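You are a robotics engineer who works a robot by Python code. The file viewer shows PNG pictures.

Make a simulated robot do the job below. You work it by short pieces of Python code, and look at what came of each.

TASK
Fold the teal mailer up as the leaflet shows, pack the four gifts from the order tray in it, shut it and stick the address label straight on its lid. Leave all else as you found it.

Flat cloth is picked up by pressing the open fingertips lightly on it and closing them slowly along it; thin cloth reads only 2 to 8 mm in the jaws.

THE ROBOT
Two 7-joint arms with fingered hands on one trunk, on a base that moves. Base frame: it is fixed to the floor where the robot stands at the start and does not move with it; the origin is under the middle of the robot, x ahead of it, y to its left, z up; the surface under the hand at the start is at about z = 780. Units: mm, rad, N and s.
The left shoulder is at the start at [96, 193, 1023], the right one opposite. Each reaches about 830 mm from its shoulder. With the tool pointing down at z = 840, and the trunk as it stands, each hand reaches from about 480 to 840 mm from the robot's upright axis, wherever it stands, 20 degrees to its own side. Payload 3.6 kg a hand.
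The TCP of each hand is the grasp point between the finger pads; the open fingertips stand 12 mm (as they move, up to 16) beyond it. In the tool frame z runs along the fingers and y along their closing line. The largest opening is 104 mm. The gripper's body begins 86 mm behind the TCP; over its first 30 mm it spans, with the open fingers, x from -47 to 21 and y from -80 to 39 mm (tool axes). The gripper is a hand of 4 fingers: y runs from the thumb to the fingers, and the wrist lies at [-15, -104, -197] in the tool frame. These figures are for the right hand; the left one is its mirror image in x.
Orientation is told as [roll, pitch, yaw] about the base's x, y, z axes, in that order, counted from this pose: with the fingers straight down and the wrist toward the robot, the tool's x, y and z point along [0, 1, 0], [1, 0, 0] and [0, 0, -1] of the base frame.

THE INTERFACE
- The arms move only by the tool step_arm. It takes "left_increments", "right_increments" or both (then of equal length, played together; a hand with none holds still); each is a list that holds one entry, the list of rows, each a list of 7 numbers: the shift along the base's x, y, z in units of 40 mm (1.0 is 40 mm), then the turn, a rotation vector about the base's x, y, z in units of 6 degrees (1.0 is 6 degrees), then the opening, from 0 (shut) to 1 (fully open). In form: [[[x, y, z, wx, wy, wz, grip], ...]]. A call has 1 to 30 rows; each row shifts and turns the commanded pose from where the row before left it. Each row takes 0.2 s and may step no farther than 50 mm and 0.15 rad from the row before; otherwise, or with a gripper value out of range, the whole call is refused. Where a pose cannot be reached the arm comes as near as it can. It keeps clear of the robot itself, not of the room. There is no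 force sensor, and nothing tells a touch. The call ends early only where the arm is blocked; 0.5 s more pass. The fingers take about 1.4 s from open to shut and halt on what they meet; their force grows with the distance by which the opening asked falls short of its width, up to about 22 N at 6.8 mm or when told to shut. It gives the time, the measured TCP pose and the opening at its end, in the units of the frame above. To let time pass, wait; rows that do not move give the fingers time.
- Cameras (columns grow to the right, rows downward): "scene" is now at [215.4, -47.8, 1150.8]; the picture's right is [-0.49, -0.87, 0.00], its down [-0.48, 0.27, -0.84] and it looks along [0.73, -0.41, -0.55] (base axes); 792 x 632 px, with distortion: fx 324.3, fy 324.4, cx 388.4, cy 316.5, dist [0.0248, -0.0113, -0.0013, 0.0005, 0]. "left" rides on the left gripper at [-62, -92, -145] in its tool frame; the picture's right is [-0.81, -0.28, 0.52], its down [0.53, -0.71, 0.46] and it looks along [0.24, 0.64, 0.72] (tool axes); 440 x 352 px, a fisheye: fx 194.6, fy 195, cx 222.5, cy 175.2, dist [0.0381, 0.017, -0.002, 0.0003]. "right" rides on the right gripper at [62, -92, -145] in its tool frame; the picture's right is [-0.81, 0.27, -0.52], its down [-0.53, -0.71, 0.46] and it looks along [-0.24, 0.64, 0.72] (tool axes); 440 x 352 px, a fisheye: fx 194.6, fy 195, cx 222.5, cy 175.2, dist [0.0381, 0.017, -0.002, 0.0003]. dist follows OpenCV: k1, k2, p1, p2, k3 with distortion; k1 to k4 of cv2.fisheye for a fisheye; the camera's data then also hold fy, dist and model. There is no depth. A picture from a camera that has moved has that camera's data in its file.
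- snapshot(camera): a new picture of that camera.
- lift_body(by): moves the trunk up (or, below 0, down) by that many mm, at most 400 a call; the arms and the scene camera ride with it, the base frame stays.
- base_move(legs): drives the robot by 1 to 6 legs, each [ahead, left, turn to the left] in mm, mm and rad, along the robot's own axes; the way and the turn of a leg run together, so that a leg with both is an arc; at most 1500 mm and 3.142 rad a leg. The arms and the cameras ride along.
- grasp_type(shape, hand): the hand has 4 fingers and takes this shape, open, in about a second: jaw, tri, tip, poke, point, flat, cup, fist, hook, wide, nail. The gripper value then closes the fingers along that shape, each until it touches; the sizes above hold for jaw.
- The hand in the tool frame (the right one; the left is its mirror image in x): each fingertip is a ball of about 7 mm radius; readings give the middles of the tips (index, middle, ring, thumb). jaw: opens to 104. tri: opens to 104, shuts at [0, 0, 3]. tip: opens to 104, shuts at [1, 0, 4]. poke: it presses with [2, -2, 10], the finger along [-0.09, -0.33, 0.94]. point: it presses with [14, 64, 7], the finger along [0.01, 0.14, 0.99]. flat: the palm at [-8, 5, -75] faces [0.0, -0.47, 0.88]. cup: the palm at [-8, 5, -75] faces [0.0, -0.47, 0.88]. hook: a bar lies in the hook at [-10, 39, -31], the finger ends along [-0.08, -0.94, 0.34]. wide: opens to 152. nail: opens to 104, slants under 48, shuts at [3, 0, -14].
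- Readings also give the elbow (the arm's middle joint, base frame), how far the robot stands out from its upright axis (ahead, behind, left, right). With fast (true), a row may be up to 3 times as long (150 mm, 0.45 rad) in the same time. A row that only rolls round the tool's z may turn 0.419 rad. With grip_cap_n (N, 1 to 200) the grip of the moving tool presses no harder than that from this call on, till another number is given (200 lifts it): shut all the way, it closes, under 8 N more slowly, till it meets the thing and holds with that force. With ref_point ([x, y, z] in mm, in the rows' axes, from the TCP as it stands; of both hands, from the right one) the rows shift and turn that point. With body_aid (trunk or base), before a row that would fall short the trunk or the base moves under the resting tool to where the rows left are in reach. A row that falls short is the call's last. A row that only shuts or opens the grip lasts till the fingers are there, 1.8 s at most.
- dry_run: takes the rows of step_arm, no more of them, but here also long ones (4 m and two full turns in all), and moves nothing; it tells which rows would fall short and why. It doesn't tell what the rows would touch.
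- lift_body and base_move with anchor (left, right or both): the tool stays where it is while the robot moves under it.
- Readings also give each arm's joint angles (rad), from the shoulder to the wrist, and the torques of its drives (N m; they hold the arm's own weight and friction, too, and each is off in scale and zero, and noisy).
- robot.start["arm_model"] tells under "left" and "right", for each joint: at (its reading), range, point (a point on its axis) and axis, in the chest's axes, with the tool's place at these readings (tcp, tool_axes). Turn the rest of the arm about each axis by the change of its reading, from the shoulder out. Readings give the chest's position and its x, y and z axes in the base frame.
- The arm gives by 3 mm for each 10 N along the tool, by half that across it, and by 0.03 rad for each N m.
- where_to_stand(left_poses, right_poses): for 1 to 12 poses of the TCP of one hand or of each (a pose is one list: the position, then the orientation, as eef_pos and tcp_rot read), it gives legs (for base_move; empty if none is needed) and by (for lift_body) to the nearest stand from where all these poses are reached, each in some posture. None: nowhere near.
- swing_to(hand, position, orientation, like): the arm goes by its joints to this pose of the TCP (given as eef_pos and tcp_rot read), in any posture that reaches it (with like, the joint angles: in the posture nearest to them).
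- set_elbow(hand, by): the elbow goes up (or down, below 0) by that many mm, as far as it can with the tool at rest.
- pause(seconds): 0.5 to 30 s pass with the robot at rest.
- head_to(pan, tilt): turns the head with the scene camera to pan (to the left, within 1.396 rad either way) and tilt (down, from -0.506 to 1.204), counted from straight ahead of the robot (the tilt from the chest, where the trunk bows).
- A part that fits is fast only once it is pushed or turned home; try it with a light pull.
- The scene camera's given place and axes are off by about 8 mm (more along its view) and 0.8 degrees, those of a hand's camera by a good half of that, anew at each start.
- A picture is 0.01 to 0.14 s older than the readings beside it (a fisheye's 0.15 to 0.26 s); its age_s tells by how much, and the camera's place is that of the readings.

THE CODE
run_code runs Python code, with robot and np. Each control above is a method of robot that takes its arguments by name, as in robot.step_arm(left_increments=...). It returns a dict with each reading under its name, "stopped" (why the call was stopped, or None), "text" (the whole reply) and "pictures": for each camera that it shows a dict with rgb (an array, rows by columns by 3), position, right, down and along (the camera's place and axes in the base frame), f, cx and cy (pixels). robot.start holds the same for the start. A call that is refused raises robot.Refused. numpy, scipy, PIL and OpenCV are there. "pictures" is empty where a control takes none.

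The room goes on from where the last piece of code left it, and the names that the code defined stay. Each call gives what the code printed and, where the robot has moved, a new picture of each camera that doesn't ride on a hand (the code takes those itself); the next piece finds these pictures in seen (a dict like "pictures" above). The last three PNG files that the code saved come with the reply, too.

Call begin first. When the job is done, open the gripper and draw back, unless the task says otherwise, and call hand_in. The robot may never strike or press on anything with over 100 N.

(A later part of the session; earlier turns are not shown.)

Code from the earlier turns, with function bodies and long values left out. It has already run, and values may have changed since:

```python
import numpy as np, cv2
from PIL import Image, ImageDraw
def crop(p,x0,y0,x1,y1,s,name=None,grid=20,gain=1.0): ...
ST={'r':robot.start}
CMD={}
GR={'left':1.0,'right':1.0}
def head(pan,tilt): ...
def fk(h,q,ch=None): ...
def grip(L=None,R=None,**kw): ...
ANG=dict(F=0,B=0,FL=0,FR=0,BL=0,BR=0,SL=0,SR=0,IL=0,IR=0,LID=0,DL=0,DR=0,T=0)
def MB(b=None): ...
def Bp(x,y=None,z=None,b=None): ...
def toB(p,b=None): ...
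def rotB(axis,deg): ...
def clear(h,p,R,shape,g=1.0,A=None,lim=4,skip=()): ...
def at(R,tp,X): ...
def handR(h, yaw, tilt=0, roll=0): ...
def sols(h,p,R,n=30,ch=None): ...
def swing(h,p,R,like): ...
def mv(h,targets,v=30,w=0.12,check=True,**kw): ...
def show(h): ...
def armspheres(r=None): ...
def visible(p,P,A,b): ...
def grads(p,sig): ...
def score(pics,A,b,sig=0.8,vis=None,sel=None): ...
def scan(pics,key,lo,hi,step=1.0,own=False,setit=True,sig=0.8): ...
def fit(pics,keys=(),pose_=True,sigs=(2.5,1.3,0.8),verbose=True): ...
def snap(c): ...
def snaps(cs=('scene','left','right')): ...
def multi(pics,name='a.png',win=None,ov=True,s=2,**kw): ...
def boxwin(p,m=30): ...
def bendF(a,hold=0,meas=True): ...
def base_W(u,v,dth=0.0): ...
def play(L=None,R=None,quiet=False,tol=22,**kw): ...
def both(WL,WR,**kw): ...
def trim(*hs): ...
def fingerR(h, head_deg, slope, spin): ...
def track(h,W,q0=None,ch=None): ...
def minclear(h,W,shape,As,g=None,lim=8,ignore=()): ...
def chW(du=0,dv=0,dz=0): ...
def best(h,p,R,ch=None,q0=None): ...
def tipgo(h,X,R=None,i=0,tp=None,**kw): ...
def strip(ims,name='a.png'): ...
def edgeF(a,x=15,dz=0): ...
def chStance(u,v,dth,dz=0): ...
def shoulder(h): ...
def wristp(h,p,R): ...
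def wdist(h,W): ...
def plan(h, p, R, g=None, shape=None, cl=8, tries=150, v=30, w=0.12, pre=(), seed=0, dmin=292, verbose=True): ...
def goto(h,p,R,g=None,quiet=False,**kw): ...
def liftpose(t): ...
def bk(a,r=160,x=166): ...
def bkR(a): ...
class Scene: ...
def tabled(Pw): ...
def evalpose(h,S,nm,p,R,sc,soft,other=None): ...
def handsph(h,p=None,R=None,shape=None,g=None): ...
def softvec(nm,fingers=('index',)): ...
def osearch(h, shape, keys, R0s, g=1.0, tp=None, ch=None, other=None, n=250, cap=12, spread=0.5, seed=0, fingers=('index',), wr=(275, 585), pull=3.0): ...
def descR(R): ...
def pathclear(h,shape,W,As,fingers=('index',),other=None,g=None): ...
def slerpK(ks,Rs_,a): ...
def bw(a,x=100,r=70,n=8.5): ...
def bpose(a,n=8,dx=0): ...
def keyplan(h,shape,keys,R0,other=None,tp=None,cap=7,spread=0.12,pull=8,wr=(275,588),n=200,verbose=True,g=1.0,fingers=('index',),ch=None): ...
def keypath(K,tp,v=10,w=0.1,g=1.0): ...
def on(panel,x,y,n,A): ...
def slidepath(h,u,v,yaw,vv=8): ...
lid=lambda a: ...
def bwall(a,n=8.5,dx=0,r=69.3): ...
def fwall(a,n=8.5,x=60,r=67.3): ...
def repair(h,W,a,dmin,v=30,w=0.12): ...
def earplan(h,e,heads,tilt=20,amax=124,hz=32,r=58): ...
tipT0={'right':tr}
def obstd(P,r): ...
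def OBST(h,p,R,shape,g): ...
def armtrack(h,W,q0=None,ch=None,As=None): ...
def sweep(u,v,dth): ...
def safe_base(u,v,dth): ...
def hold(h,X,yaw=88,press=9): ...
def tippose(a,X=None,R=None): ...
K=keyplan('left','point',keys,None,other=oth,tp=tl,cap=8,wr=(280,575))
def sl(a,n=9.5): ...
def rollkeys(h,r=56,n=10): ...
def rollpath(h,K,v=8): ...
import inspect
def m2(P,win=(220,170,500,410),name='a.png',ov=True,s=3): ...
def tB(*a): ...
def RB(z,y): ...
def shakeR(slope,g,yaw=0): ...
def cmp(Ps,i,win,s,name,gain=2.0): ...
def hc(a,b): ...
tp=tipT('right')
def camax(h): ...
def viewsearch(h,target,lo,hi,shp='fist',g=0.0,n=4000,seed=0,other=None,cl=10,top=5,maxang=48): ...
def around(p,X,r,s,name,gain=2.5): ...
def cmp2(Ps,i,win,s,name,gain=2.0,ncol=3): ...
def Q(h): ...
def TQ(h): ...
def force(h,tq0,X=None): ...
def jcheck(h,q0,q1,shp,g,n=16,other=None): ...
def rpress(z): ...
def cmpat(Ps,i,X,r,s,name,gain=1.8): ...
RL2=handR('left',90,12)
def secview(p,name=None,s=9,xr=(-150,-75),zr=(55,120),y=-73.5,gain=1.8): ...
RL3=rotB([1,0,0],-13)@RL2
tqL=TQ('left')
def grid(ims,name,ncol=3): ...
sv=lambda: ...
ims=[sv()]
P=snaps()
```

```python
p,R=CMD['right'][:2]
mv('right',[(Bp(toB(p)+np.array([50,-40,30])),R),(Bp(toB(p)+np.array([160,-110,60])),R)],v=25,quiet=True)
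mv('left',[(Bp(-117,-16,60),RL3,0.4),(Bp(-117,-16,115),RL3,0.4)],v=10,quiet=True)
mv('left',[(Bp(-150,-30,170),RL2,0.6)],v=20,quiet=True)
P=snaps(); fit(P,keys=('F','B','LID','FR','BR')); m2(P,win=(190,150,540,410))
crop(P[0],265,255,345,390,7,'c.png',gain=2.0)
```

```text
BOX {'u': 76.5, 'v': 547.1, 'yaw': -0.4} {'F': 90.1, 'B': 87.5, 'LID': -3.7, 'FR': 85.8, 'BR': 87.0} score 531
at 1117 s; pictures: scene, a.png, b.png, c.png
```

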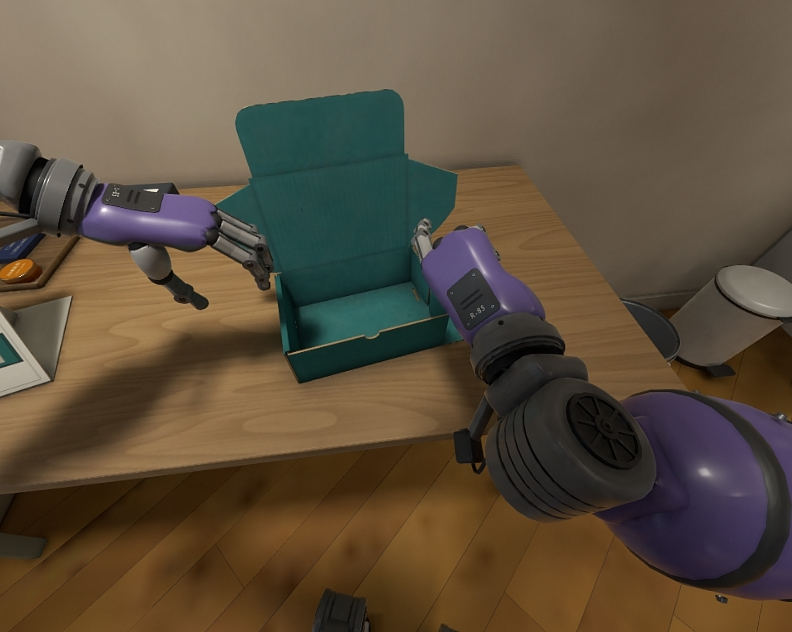

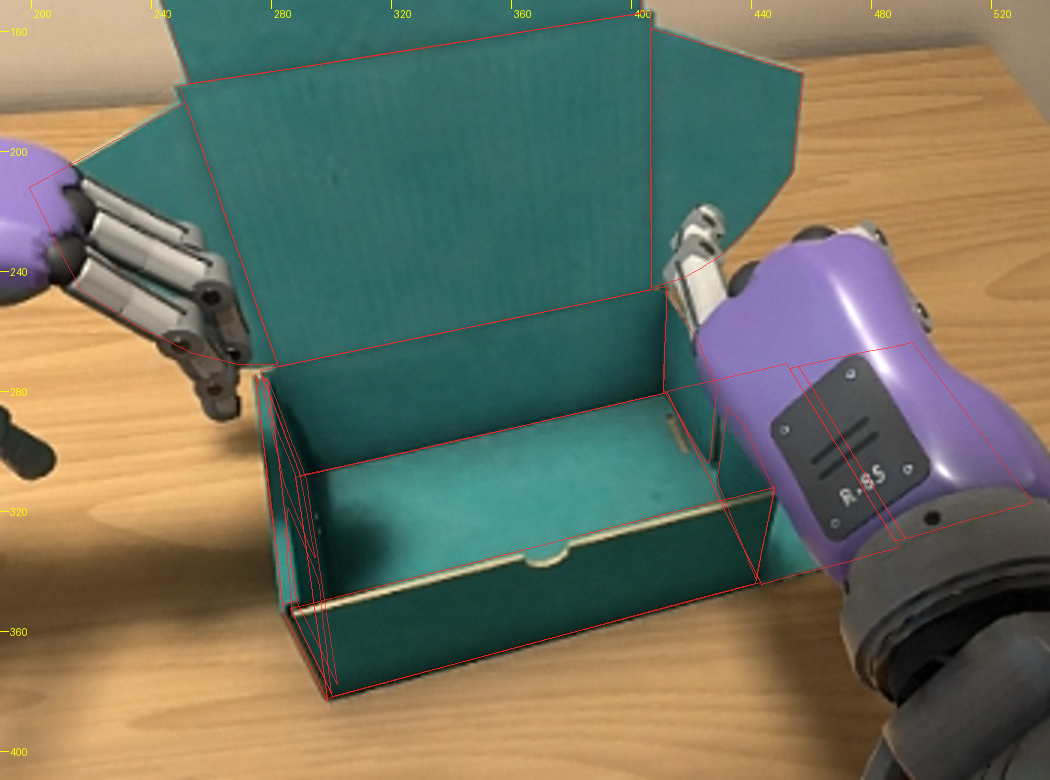

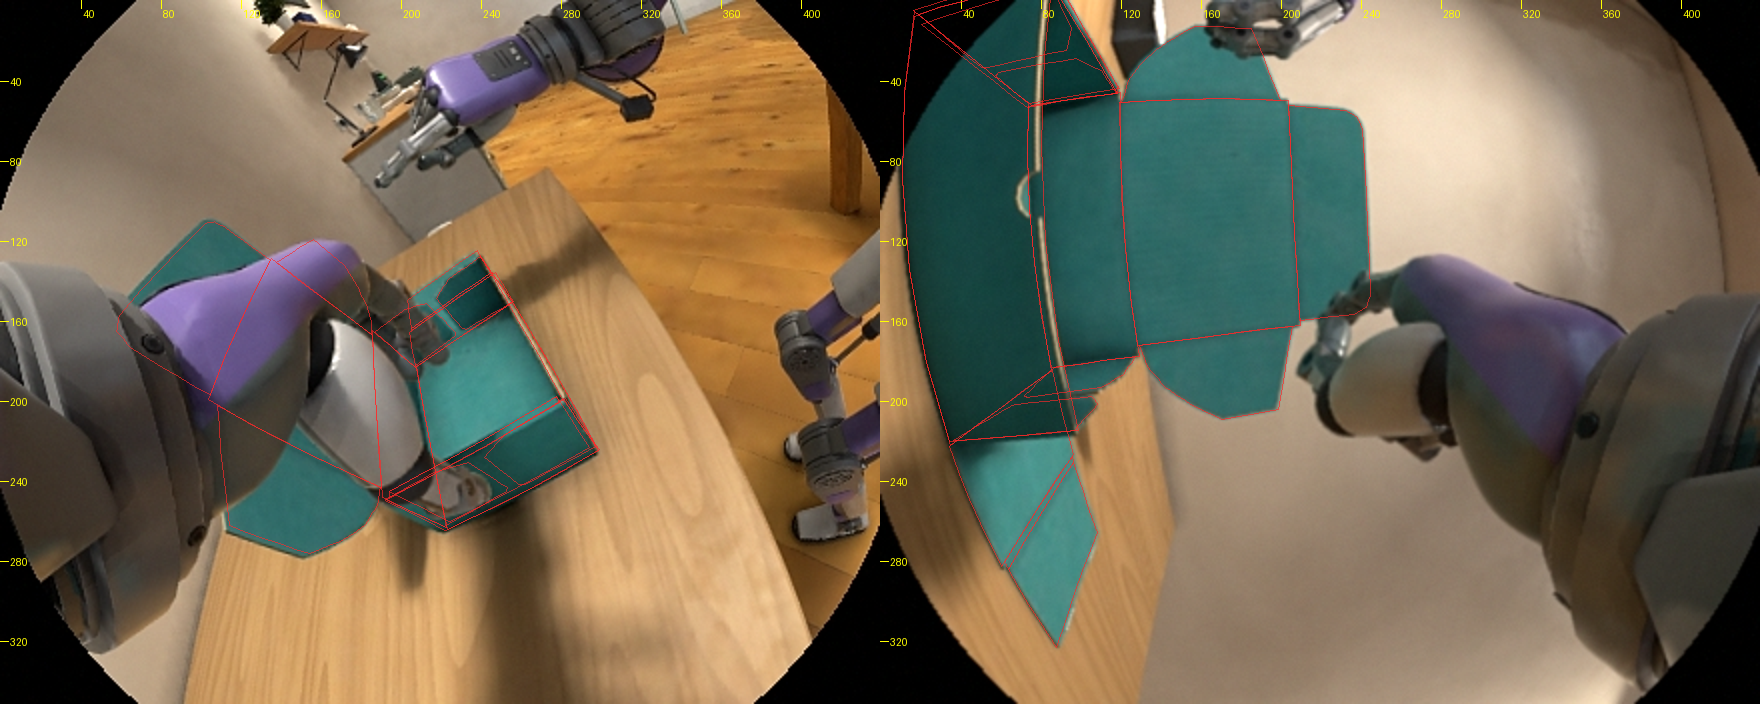

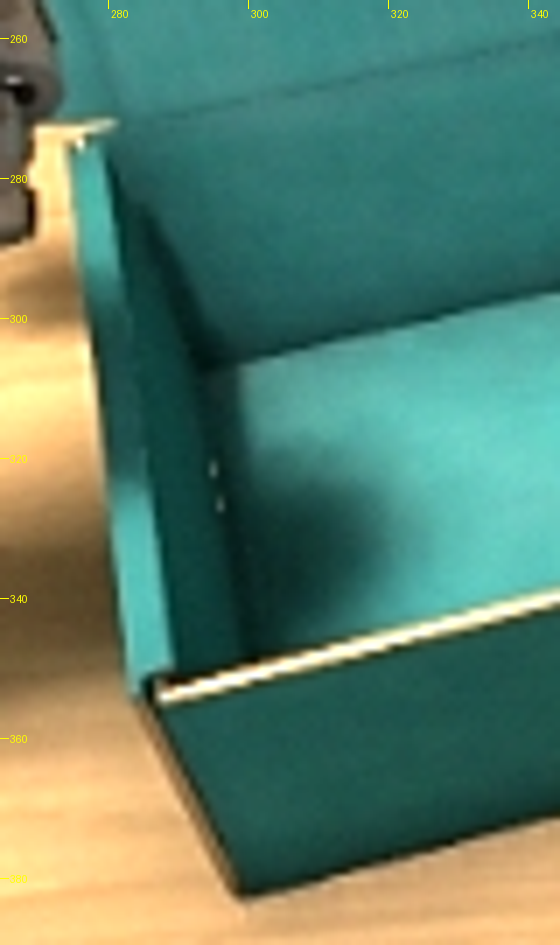

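```python
ANG.update(SL=89.5,IL=179)
import types
fn=[k for k,v in globals().items() if isinstance(v,types.FunctionType)]
print(fn)
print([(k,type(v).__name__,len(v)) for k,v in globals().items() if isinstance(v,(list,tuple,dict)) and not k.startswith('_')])
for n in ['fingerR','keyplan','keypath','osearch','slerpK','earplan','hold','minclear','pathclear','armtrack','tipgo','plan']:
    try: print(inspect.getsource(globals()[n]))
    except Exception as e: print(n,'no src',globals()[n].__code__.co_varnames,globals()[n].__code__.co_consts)
```

```text
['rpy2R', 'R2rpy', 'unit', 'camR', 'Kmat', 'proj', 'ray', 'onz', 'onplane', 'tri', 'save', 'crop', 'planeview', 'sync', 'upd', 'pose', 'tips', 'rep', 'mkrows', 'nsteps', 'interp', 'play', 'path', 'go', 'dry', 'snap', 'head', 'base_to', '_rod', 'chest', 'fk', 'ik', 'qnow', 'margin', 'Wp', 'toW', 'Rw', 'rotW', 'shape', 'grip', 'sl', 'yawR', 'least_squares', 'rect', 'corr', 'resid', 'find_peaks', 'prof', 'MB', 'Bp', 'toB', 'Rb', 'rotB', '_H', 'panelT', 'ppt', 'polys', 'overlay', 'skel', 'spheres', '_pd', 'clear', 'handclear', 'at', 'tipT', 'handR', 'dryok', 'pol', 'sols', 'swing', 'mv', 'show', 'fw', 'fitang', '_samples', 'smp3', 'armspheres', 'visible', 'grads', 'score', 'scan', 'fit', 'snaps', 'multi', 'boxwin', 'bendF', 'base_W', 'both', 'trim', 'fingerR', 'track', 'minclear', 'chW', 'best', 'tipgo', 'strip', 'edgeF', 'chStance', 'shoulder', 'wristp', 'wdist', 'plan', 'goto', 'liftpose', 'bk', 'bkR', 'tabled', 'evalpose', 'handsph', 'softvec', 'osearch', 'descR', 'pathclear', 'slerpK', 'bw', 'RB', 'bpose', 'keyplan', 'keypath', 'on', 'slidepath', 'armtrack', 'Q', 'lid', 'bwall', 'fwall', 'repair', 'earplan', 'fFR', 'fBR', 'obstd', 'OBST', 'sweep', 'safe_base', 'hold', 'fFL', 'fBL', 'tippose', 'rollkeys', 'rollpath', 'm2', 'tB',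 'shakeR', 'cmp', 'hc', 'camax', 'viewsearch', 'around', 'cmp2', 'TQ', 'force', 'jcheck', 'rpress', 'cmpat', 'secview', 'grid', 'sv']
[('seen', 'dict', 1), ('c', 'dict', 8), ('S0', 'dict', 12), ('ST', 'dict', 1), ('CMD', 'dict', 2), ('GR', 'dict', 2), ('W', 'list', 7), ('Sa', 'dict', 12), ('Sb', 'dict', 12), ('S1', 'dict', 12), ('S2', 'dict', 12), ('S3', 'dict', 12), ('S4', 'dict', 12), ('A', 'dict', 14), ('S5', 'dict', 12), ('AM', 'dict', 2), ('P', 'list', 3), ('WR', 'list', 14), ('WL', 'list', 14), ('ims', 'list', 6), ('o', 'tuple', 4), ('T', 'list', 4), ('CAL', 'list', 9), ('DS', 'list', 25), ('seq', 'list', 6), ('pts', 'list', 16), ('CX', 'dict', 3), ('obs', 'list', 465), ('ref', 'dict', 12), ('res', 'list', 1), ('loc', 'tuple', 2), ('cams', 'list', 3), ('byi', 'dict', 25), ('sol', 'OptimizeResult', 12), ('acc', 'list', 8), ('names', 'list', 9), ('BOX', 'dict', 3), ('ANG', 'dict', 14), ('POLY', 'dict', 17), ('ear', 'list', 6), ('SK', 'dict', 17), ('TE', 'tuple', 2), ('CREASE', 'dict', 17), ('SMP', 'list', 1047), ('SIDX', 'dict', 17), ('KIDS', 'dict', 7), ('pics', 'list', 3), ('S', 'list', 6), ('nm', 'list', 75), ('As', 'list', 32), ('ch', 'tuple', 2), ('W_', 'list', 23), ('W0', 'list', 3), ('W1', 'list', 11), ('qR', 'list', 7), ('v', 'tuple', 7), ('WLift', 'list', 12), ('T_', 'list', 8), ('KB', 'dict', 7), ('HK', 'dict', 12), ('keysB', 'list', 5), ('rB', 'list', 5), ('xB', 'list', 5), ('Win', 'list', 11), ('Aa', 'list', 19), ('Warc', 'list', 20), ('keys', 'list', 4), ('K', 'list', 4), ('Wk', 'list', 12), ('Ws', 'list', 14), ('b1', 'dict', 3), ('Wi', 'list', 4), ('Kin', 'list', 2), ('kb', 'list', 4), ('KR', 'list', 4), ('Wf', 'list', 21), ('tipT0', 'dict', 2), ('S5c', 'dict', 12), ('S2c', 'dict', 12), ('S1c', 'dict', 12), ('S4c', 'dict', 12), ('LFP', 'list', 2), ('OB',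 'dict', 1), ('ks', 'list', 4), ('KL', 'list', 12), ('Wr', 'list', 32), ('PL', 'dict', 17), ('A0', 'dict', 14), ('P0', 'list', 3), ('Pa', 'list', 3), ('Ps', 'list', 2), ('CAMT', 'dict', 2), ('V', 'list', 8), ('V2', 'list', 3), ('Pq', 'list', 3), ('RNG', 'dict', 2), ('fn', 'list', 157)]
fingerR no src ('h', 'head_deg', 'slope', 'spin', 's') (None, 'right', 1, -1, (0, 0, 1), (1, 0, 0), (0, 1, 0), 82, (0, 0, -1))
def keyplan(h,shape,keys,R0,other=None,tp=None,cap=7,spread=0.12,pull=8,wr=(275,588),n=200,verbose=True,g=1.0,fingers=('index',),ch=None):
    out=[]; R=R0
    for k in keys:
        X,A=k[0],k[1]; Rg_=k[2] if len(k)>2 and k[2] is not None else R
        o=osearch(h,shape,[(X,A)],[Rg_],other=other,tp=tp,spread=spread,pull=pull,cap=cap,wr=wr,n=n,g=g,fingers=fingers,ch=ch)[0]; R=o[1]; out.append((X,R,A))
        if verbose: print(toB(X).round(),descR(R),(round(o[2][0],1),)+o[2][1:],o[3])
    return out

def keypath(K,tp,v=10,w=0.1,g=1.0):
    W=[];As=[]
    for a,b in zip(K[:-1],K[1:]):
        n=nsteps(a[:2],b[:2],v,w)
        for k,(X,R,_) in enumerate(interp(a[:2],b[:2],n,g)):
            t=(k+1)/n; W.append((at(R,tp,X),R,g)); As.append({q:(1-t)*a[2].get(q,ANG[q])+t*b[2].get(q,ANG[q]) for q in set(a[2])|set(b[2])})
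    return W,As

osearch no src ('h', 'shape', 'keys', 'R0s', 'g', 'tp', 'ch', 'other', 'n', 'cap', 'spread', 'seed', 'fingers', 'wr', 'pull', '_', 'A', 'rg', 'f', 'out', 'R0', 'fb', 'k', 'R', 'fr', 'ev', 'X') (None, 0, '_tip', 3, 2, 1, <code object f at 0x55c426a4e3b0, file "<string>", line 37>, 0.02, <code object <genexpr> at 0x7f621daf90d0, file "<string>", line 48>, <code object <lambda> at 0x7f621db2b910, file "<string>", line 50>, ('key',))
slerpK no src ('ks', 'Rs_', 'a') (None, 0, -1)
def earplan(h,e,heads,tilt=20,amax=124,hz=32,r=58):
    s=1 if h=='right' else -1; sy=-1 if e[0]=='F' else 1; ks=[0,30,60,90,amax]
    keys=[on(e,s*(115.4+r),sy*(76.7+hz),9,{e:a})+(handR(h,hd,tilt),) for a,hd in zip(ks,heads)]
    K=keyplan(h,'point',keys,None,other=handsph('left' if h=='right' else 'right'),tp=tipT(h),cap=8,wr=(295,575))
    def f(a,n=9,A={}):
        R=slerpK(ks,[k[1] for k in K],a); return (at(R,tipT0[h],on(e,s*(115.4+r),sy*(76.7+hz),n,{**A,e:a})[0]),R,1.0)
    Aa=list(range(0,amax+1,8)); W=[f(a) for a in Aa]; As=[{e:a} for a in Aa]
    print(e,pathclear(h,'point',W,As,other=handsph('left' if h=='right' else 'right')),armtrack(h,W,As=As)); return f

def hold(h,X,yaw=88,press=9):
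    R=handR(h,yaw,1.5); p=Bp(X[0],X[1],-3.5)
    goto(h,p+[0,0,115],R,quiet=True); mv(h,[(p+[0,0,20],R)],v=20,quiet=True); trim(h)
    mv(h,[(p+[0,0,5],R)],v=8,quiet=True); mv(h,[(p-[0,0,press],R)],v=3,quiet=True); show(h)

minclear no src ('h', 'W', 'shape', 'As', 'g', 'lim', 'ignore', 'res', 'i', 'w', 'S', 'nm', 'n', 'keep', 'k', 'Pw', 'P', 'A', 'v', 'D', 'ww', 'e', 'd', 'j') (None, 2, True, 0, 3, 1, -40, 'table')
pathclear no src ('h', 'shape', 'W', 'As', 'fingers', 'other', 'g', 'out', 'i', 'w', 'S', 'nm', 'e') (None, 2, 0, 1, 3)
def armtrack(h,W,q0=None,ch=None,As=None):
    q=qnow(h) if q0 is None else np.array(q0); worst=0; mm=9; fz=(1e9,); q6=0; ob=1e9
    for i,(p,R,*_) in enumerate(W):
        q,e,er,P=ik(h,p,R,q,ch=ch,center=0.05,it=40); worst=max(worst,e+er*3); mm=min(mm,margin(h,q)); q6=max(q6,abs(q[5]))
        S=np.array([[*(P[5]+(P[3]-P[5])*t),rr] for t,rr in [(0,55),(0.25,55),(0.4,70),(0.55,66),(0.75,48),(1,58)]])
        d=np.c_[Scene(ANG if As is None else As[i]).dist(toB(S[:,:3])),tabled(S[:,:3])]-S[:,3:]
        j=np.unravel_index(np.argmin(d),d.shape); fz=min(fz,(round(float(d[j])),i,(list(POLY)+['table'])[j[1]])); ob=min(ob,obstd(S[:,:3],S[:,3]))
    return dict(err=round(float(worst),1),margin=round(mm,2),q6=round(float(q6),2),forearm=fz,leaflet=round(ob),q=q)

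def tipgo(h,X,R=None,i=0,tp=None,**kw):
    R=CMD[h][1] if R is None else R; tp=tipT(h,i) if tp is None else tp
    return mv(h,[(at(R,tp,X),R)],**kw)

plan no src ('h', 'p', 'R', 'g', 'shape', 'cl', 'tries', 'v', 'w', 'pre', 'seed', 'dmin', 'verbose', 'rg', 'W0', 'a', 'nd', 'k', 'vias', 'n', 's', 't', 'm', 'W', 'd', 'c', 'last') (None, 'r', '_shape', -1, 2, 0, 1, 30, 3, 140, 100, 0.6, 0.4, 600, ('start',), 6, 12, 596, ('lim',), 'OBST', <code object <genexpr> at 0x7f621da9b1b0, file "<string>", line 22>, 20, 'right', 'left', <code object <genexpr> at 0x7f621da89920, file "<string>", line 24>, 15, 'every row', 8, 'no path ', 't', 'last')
at 1117 s; pictures: none, as the robot has not moved
```

```python
bo={'u':76.4,'v':505.4,'yaw':-20.7}
for nm_ in ['K','Kin','keys']:
    print(nm_)
    for k in globals()[nm_]:
        try:
            R=k[1] if np.shape(k[1])==(3,3) else (k[2] if len(k)>2 and np.shape(k[2])==(3,3) else None)
            Rb_=MB(bo).T@R if R is not None else None
            print(np.round(toB(k[0],bo)), None if R is None else (np.round(Rb_[:,2],2),np.round(Rb_[:,1],2)), [x for x in k if isinstance(x,dict)])
        except Exception as e: print(e)
for sp in (0,90,180):
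    for h in('right','left'):
        R=MB().T@fingerR(h,0,20,sp); print(h,sp,'z',np.round(R[:,2],2),'y',np.round(R[:,1],2))
R=MB().T@fingerR('right',30,20,0); print(np.round(R[:,2],2))
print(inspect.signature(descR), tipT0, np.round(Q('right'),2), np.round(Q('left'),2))
```

```text
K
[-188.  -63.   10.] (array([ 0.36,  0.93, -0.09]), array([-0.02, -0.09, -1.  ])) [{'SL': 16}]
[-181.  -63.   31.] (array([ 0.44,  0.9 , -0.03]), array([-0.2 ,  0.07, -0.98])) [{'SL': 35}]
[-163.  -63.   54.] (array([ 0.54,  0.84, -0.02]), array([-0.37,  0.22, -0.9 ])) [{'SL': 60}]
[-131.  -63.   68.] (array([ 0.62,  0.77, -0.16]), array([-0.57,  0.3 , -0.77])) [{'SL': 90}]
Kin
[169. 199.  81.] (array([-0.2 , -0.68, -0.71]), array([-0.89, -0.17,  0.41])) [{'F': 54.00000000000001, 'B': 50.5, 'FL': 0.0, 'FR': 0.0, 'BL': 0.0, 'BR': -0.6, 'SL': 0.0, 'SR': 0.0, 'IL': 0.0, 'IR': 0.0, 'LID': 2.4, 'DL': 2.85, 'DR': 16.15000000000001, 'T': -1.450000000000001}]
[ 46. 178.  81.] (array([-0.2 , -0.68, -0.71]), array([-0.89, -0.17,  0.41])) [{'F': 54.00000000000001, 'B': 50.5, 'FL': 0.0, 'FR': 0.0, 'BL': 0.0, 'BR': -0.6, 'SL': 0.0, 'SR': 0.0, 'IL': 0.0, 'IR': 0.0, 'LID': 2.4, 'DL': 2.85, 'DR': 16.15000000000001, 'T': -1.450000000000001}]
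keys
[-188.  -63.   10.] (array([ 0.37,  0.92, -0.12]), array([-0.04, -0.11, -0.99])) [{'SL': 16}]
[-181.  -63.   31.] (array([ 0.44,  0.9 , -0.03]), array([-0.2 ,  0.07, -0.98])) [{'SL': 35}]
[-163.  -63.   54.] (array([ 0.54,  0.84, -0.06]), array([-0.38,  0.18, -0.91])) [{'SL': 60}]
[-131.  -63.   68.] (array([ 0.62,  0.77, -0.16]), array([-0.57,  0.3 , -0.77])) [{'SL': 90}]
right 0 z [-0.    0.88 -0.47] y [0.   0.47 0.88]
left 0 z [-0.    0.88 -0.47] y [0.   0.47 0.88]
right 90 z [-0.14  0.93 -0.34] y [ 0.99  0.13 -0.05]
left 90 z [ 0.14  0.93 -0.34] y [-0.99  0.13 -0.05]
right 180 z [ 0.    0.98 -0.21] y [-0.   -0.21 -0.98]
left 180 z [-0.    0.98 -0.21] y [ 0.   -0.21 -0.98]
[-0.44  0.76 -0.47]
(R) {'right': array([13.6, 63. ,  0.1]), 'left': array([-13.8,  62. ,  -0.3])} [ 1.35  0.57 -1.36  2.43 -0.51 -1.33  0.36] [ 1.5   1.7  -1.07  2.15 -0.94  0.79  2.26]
at 1117 s; pictures: none, as the robot has not moved
```

```python
p,R=CMD['right'][:2]
Rr=fingerR('right',10,12,20)
Xd=on('DR',166,250,-30,dict(ANG))[0]; print(np.round(toB(Xd)))
print(best('right',at(Rr,tp,Xd),Rr), clear('right',at(Rr,tp,Xd),Rr,'point',1.0,lim=30))
for yaw in (0,15):
  for tilt in (0,10):
    Rg=handR('left',yaw,tilt); Xg=Bp(35,-78,58)
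    print(yaw,tilt,best('left',Xg,Rg),hc(handsph('left',Xg,Rg,'jaw',0.1),handsph('right',at(Rr,tp,Xd),Rr,'point',1.0)), np.round(np.linalg.norm(wristp('left',Xg,Rg)-shoulder('left'))) if True else 0)
```

```text
[156.  46. 179.]
((np.float64(0.0), array([ 0.78,  0.21, -0.54,  1.65,  0.48,  0.09,  0.18]), array([247.8 ,  60.78,  63.37])), 0.61) {'DR': ('index_tip', 21.0)}
0 0 ((np.float64(0.0), array([ 1.78,  0.56, -1.6 ,  2.17,  0.67, -1.9 ,  2.06]), array([-159.55,  501.68,  267.26])), 0.11) 41.6034712099281 332.0
0 10 ((np.float64(0.0), array([ 0.66, -0.08, -0.57,  2.2 , -0.75, -1.83,  0.72]), array([-108.13,  234.61,   52.06])), 0.18) 34.26055121997511 325.0
15 0 ((np.float64(0.0), array([ 1.6 ,  0.65, -1.42,  2.24,  0.52, -1.81,  1.69]), array([-195.22,  489.08,  232.8 ])), 0.2) 47.90898036265695 315.0
15 10 ((np.float64(0.0), array([ 0.91,  0.37, -0.82,  2.3 , -0.22, -1.9 ,  1.02]), array([-187.82,  359.26,   85.57])), 0.11) 43.29328805890343 300.0
at 1117 s; pictures: none, as the robot has not moved
```

```python
Mx=np.diag([-1,1,1.])
def mirR(Rb_): return Mx@Rb_@np.diag([-1,1,1.])
KU=[(toB(k[0],bo)*[-1,1,1], mirR(MB(bo).T@k[1]), k[2]['SL']) for k in K]
tpl=np.array([-13.8,62,-0.3]); tpr=np.array([13.6,63,0.1])
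def poses():
    L=[(Bp(35,-78,58),handR('left',0,8)),(Bp(35,-78,90),rotB([1,0,0],-12)@handR('left',0,8)),(at(handR('left',80,0),tpl,Bp(-2,-8,5)),handR('left',80,0))]
    R_=[(at(MB()@r,tpr,Bp(x)),MB()@r) for x,r,_ in KU]+[k[:2] for k in rollkeys('right')[::3]]+[(Bp(113,-16,15),rotB([1,0,0],-13)@handR('right',90,12))]
    return L,R_
L_,R_=poses()
for st in [(27,68,0.18),(60,30,0),(30,20,0.0),(0,30,-0.15),(80,0,0.1),(20,-10,-0.1)]:
    ch=chStance(*st); out=[]
    for h,Ps_ in(('left',L_),('right',R_)):
        out.append([best(h,p,R,ch)[1] for p,R in Ps_])
    print(st,out)
```

```text
(27, 68, 0.18) [[0.16, 0.25, 0.77], [0.02, 0.02, 0.02, 0.02, 0.44, 0.67, 0.58, 0.62, 0.77]]
(60, 30, 0) [[0.15, 0.26, 0.93], [0.07, 0.02, 0.02, 0.02, 0.57, 0.73, 0.79, 0.84, 0.7]]
(30, 20, 0.0) [[0.17, 0.28, 0.94], [0.13, 0.05, 0.02, 0.02, 0.49, 0.67, 0.75, 0.8, 0.63]]
(0, 30, -0.15) [[0.1, 0.21, 0.83], [0.21, 0.12, 0.05, 0.02, 0.39, 0.58, 0.69, 0.73, 0.54]]
(80, 0, 0.1) [[0.29, 0.36, 0.85], [0.1, 0.03, 0.02, 0.02, 0.6, 0.75, 0.8, 0.85, 0.71]]
(20, -10, -0.1) [[0.21, 0.3, 1.01], [0.28, 0.19, 0.12, 0.08, 0.37, 0.56, 0.67, 0.71, 0.5]]
at 1117 s; pictures: none, as the robot has not moved
```

```python
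print(np.round(np.array(robot.start['arm_model']['right']['range']),2).tolist())
for k in K: 
    b=best('left',at(k[1],tpl,k[0]),k[1]); print('left',np.round(b[0][1],2),b[1])
for st in [(27,68,0.18),(20,-10,-0.1),(0,-40,-0.1),(60,-50,0.0)]:
    ch=chStance(*st)
    print(st)
    for x,r,_ in KU:
        b=best('right',at(MB()@r,tpr,Bp(x)),MB()@r,ch); print('  ',np.round(b[0][1],2),b[1],np.round(b[0][0],1))
```

```text
[[-1.15, 2.97], [-0.4, 2.57], [-2.57, 2.57], [0.03, 2.51], [-2.86, 2.86], [-2.01, 2.01], [-3.0, 3.0]]
left [ 1.61  1.75 -2.03  2.49 -0.36 -0.59 -1.51] 0.02
left [ 1.89  1.75 -2.39  2.49 -0.65 -0.68 -1.59] 0.02
left [ 1.9   1.59 -2.55  2.49 -0.89 -0.95 -1.67] 0.02
left [ 1.82  1.28 -2.55  2.49 -0.82 -1.31 -1.92] 0.02
(27, 68, 0.18)
   [ 1.41  1.76 -1.86  2.49 -0.43 -0.58 -1.42] 0.02 17.3
   [ 1.44  1.72 -2.    2.49 -0.74 -0.73 -1.46] 0.02 36.2
   [ 1.54  1.61 -2.2   2.49 -0.92 -0.94 -1.64] 0.02 53.2
   [ 1.37  1.39 -2.07  2.49 -0.85 -1.2  -2.01] 0.02 77.2
(20, -10, -0.1)
   [ 1.69  1.25 -1.72  2.23  0.34 -0.65 -2.03] 0.28 0.0
   [ 1.73  1.23 -1.82  2.32  0.09 -0.76 -2.05] 0.19 0.0
   [ 1.81  1.17 -1.94  2.39 -0.06 -0.92 -2.15] 0.12 0.0
   [ 0.45  0.38 -0.28  2.43  0.17 -1.29  2.53] 0.08 0.0
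(0, -40, -0.1)
   [ 1.73  1.22 -1.72  2.11  0.47 -0.56 -2.14] 0.4 0.0
   [ 1.77  1.22 -1.8   2.21  0.19 -0.66 -2.12] 0.31 0.0
   [ 1.84  1.18 -1.91  2.28  0.01 -0.8  -2.19] 0.23 0.0
   [ 0.55  0.44 -0.26  2.34  0.26 -1.25  2.54] 0.18 0.0
(60, -50, 0.0)
   [ 1.7   1.2  -1.71  2.19  0.32 -0.73 -1.94] 0.32 0.0
   [ 1.75  1.18 -1.81  2.28  0.11 -0.85 -1.98] 0.24 0.0
   [ 1.84  1.11 -1.93  2.34 -0.02 -1.01 -2.09] 0.17 0.0
   [ 0.46  0.04 -0.15  2.36  0.05 -1.35  2.27] 0.15 0.0
at 1117 s; pictures: none, as the robot has not moved
```

```python
for st in [(60,-60,0.0),(70,-90,0.05),(40,-80,-0.05),(90,-70,0.1)]:
    ch=chStance(*st); out=[]
    for h,Ps_ in(('left',L_),('right',R_)):
        out.append([best(h,p,R,ch)[1] for p,R in Ps_])
    print(st,out)
show('left'); show('right')
```

```text
(60, -60, 0.0) [[0.4, 0.43, 0.79], [0.35, 0.27, 0.21, 0.18, 0.38, 0.57, 0.66, 0.71, 0.33]]
(70, -90, 0.05) [[0.5, 0.51, 0.57], [0.42, 0.34, 0.27, 0.26, 0.33, 0.53, 0.64, 0.68, 0.32]]
(40, -80, -0.05) [[0.42, 0.45, 0.76], [0.47, 0.38, 0.31, 0.28, 0.02, 0.47, 0.6, 0.63, 0.32]]
(90, -70, 0.1) [[0.48, 0.49, 0.62], [0.31, 0.23, 0.18, 0.17, 0.46, 0.62, 0.7, 0.75, 0.53]]
left tcp [-154.24  -29.    169.8 ] cmd [-151.07  -28.37  170.  ] tipsB [[-117.1, -35.4, 173.6], [-115.3, -18.7, 173.2], [-116.0, -1.4, 176.5], [-191.4, -28.9, 159.0]] tq [ 5.89  7.29  6.7  -0.97  0.49 -0.38  0.03]
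right tcp [119.98 -92.28 203.4 ] cmd [120.21 -93.13 203.  ] tipsB [[79.6, -47.3, 223.2], [95.7, -137.4, 229.3], [104.3, -145.2, 241.8], [77.6, -87.7, 214.5]] tq [ 8.25  0.06  7.54  3.11 -0.82  0.15 -0.09]
at 1117 s; pictures: none, as the robot has not moved
```

```python
p,R=CMD['right'][:2]
mv('right',[(Bp(toB(p)+np.array([40,-50,10])),R)],quiet=True)
safe_base(75,-75,0.05)
head(-0.05,0.75)
P=snaps(); fit(P,keys=()); fit(P,keys=('F','B','LID','DR','FR','BR')); show('left'); show('right')
m2(P,win=(250,150,600,420))
```

```text
Traceback (most recent call last):
  File "code171", line 2, in <module>
    mv('right',[(Bp(toB(p)+np.array([40,-50,10])),R)],quiet=True)
    ~~^^^^^^^^^^^^^^^^^^^^^^^^^^^^^^^^^^^^^^^^^^^^^^^^^^^^^^^^^^^
  File "code25", line 6, in mv
    if 'every row' not in t: raise RuntimeError(t)
                             ^^^^^^^^^^^^^^^^^^^^^
RuntimeError: right hand would fall short: row 2, 3 (row 2: joint 4 at its end (1 is at the shoulder); short by 13.0 mm and 0.0 rad; the last pose is in reach with the trunk moved by 50.0 mm; with body_aid the robot looks for a place from which the rows are in reach)
right fingertips at the last pose, as now bent (base frame): [[414.0, -614.0, 1013.0], [322.0, -610.0, 1019.0], [313.0, -617.0, 1032.0], [375.0, -603.0, 1005.0]]
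at 1117 s; pictures: scene
```

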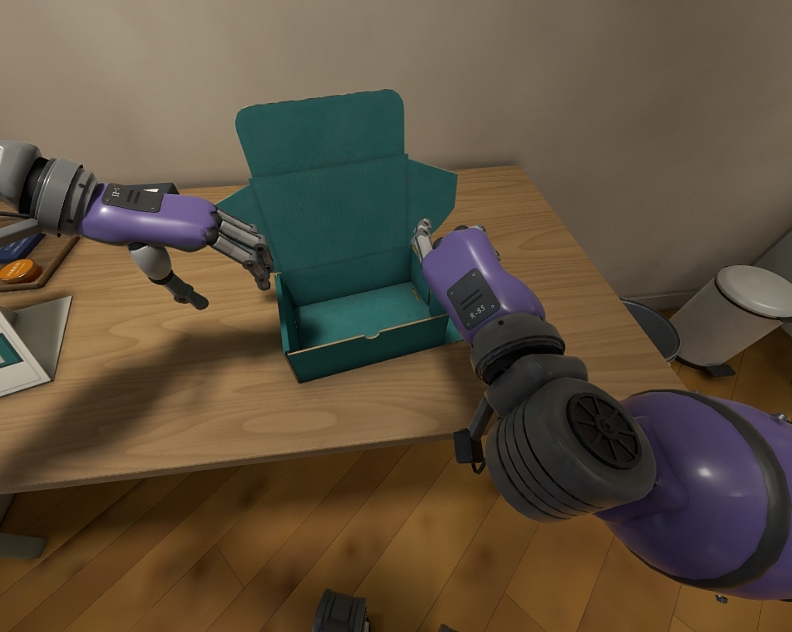

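```python
safe_base(75,-75,0.05)
head(-0.05,0.75)
P=snaps(); fit(P,keys=()); fit(P,keys=('F','B','LID','DR','FR','BR')); show('left'); show('right')
m2(P,win=(250,150,600,420))
```

```text
sweep {'left': (67, 229), 'right': (120, 456)}
base None [-69.0, -385.4, -0.159]
BOX {'u': 76.3, 'v': 545.2, 'yaw': -0.2} {} score 521
BOX {'u': 76.3, 'v': 546.5, 'yaw': -0.2} {'F': 85.8, 'B': 87.5, 'LID': -3.7, 'DR': 13.8, 'FR': 89.0, 'BR': 87.6} score 520
left tcp [-298.95 -238.64  169.9 ] cmd [-298.78 -238.5   169.8 ] tipsB [[-264.7, -223.0, 173.6], [-272.6, -208.2, 173.1], [-282.9, -194.3, 176.5], [-329.7, -259.5, 159.2]] tq [ 5.76  7.93  6.75 -0.66  0.54 -0.47  0.01]
right tcp [ -37.12 -137.8   202.8 ] cmd [ -36.93 -137.76  202.8 ] tipsB [[-95.8, -123.4, 222.5], [-31.8, -188.7, 228.6], [-20.3, -190.4, 241.1], [-74.7, -158.0, 213.9]] tq [ 8.29  0.33  7.51  3.25 -0.86  0.18 -0.05]
at 1122 s; pictures: scene, a.png, b.png
```

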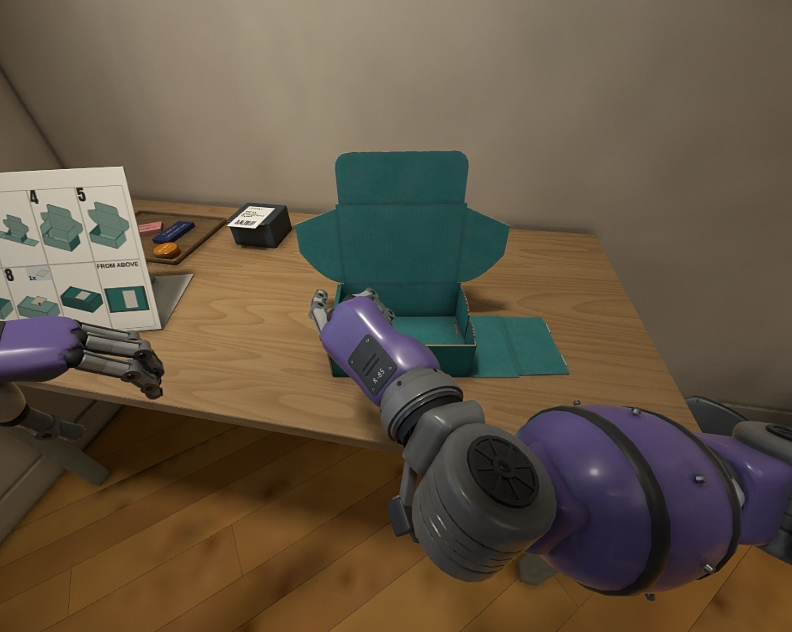

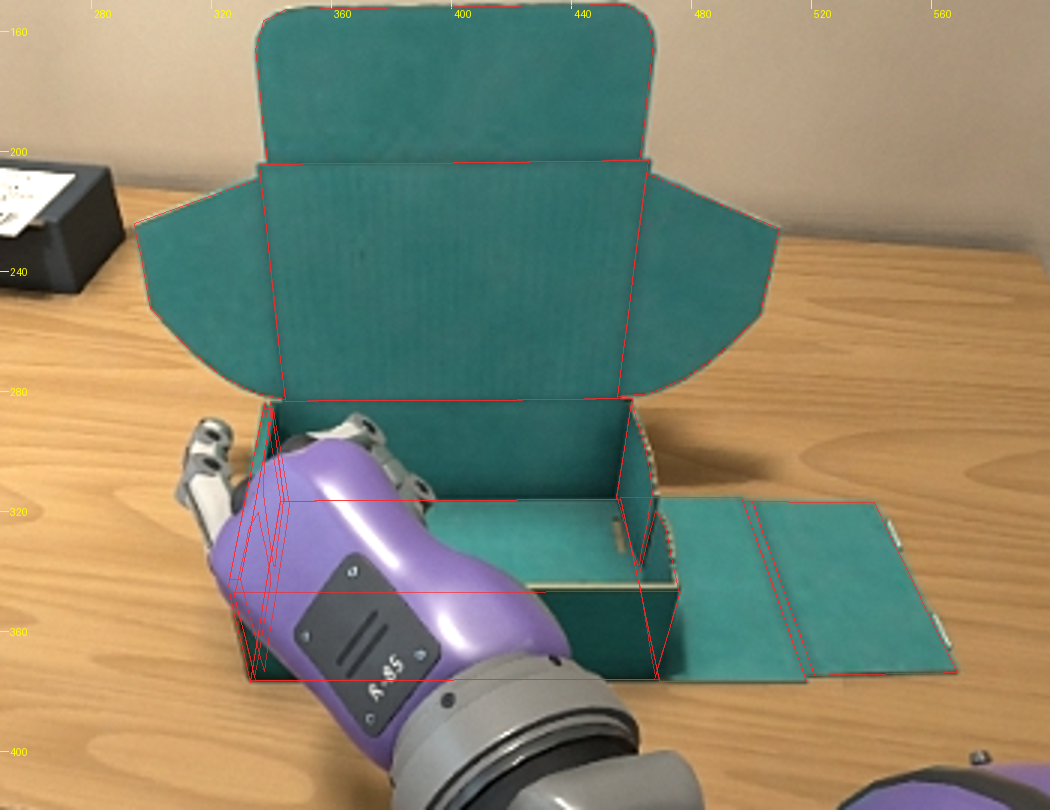

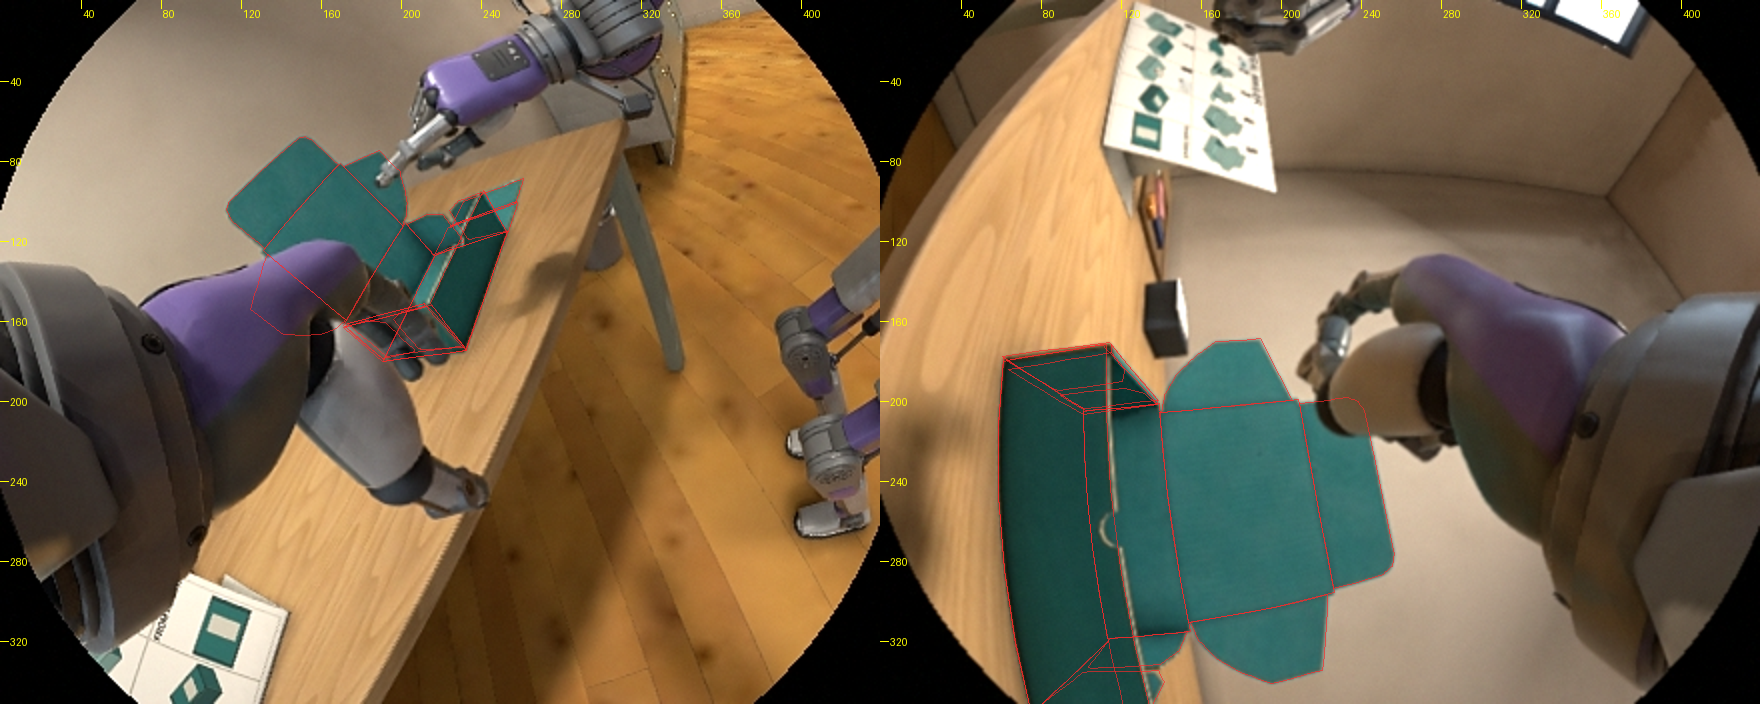

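```python
Rr=fingerR('right',10,12,20)
Xd=on('DR',166,250,-40,dict(ANG))[0]
goto('right',at(Rr,tpr,Xd),Rr,1.0)
Rg=handR('left',0,8); Xg=Bp(30,-81,130)
def gosw(h,p,R,g,shp=None):
    try: return goto(h,p,R,g)
    except RuntimeError as e:
        print('goto failed',str(e)[:80])
    shp=shp or ST['r'][h+'_shape']; oth=handsph('left' if h=='right' else 'right')
    for s in sols(h,p,R,n=30)[:4]:
        o=jcheck(h,Q(h),s[0],shp,GR[h],other=oth)
        print(np.round(s[0],2),s[1],min(x[1] for x in o),min(x[2] for x in o),min(x[3] for x in o))
gosw('left',Xg,Rg,0.35)
print(np.round(Q('left'),2))
```

```text
right p [ 518.2 -667.3  899.7] err [1.08 1.05 0.3 ] rerr [ 0.33 -0.41  0.5 ] w 95.9
goto failed no path left hand would fall short: row 11, 12, 13 (row 11: joint 2 at its end (
[ 2.52  0.09 -2.17  1.85  0.97 -1.09  1.97] 0.40051438518464266 40 44 115
[ 1.82  0.25 -1.41  1.85 -2.6   1.63 -1.74] 0.26188409799639967 -8 51 54
[ 1.49  0.14 -1.06  1.85  0.25 -1.77  1.07] 0.2379396622740546 30 51 115
[ 1.03 -0.31 -0.54  1.85 -0.38 -1.72  0.37] 0.08852564792640161 40 51 115
[ 1.5   1.7  -1.07  2.14 -0.94  0.79  2.26]
at 1124 s; pictures: scene
```

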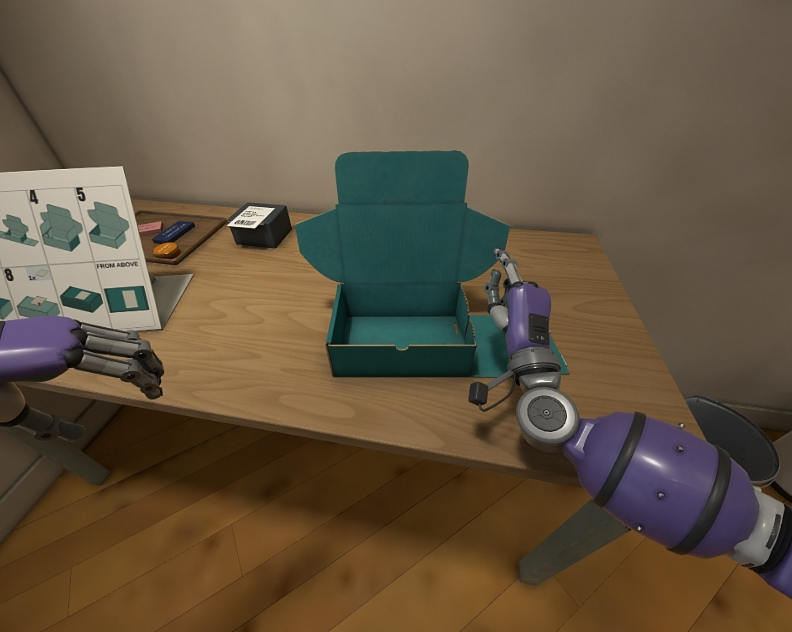

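```python
def swing2(h,p,R,want=lambda q:q[5]<0,shp=None,minc=30):
    shp=shp or ST['r'][h+'_shape']; oth=handsph('left' if h=='right' else 'right')
    for s in sols(h,p,R,n=40):
        if not want(s[0]) or s[1]<0.12: continue
        o=jcheck(h,Q(h),s[0],shp,GR[h],other=oth); m=(min(x[1] for x in o),min(x[2] for x in o),min(x[3] for x in o))
        ob=min(obstd(sp[:,:3],sp[:,3]) for sp in [handsph(h,*fk(h,Q(h)+(s[0]-Q(h))*t)[:2],shp,GR[h]) for t in np.linspace(0,1,12)])
        print(np.round(s[0],2),round(s[1],2),m,round(ob))
        if min(m)>=minc and ob>60: return swing(h,p,R,s[0])
    raise RuntimeError('no swing')
swing2('left',Bp(-90,-110,200),Rg)
goto('left',Bp(30,-82,125),Rg,0.35)
print(np.round(Q('left'),2))
P=snaps(); fit(P,keys=('F','B','LID','DR')); show('left'); m2(P,win=(250,150,600,420))
```

```text
[ 2.38  0.66 -1.79  2.18  0.93 -1.35  1.58] 0.33 (40, 171, 151) 344
left p [ 447.3 -407.7  980. ] err [-0.24 -0.55  0.  ] rerr [-0.04 -0.19  0.06] w 60.9
[ 2.31  0.67 -1.71  2.18  0.9  -1.41  1.54] [-312.59  239.02  406.6 ]
left p [ 449.4 -529.3  904.3] err [ 0.36  1.06 -0.7 ] rerr [-0.02 -0.08  0.06] w 37.2
[ 2.16  0.25 -1.78  1.86  0.76 -1.41  1.7 ]
BOX {'u': 76.9, 'v': 547.0, 'yaw': -0.6} {'F': 85.8, 'B': 86.4, 'LID': -2.7, 'DR': 13.5} score 381
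left tcp [ 28.86 -82.23 124.3 ] cmd [ 28.86 -82.23 124.3 ] tipsB [[34.5, -56.7, 124.3], [17.9, -56.5, 124.0], [1.8, -56.1, 127.2], [29.2, -108.0, 117.6]] tq [15.22  2.14  7.06 -0.66 -0.75 -0.04  0.04]
at 1129 s; pictures: scene, a.png, b.png
```

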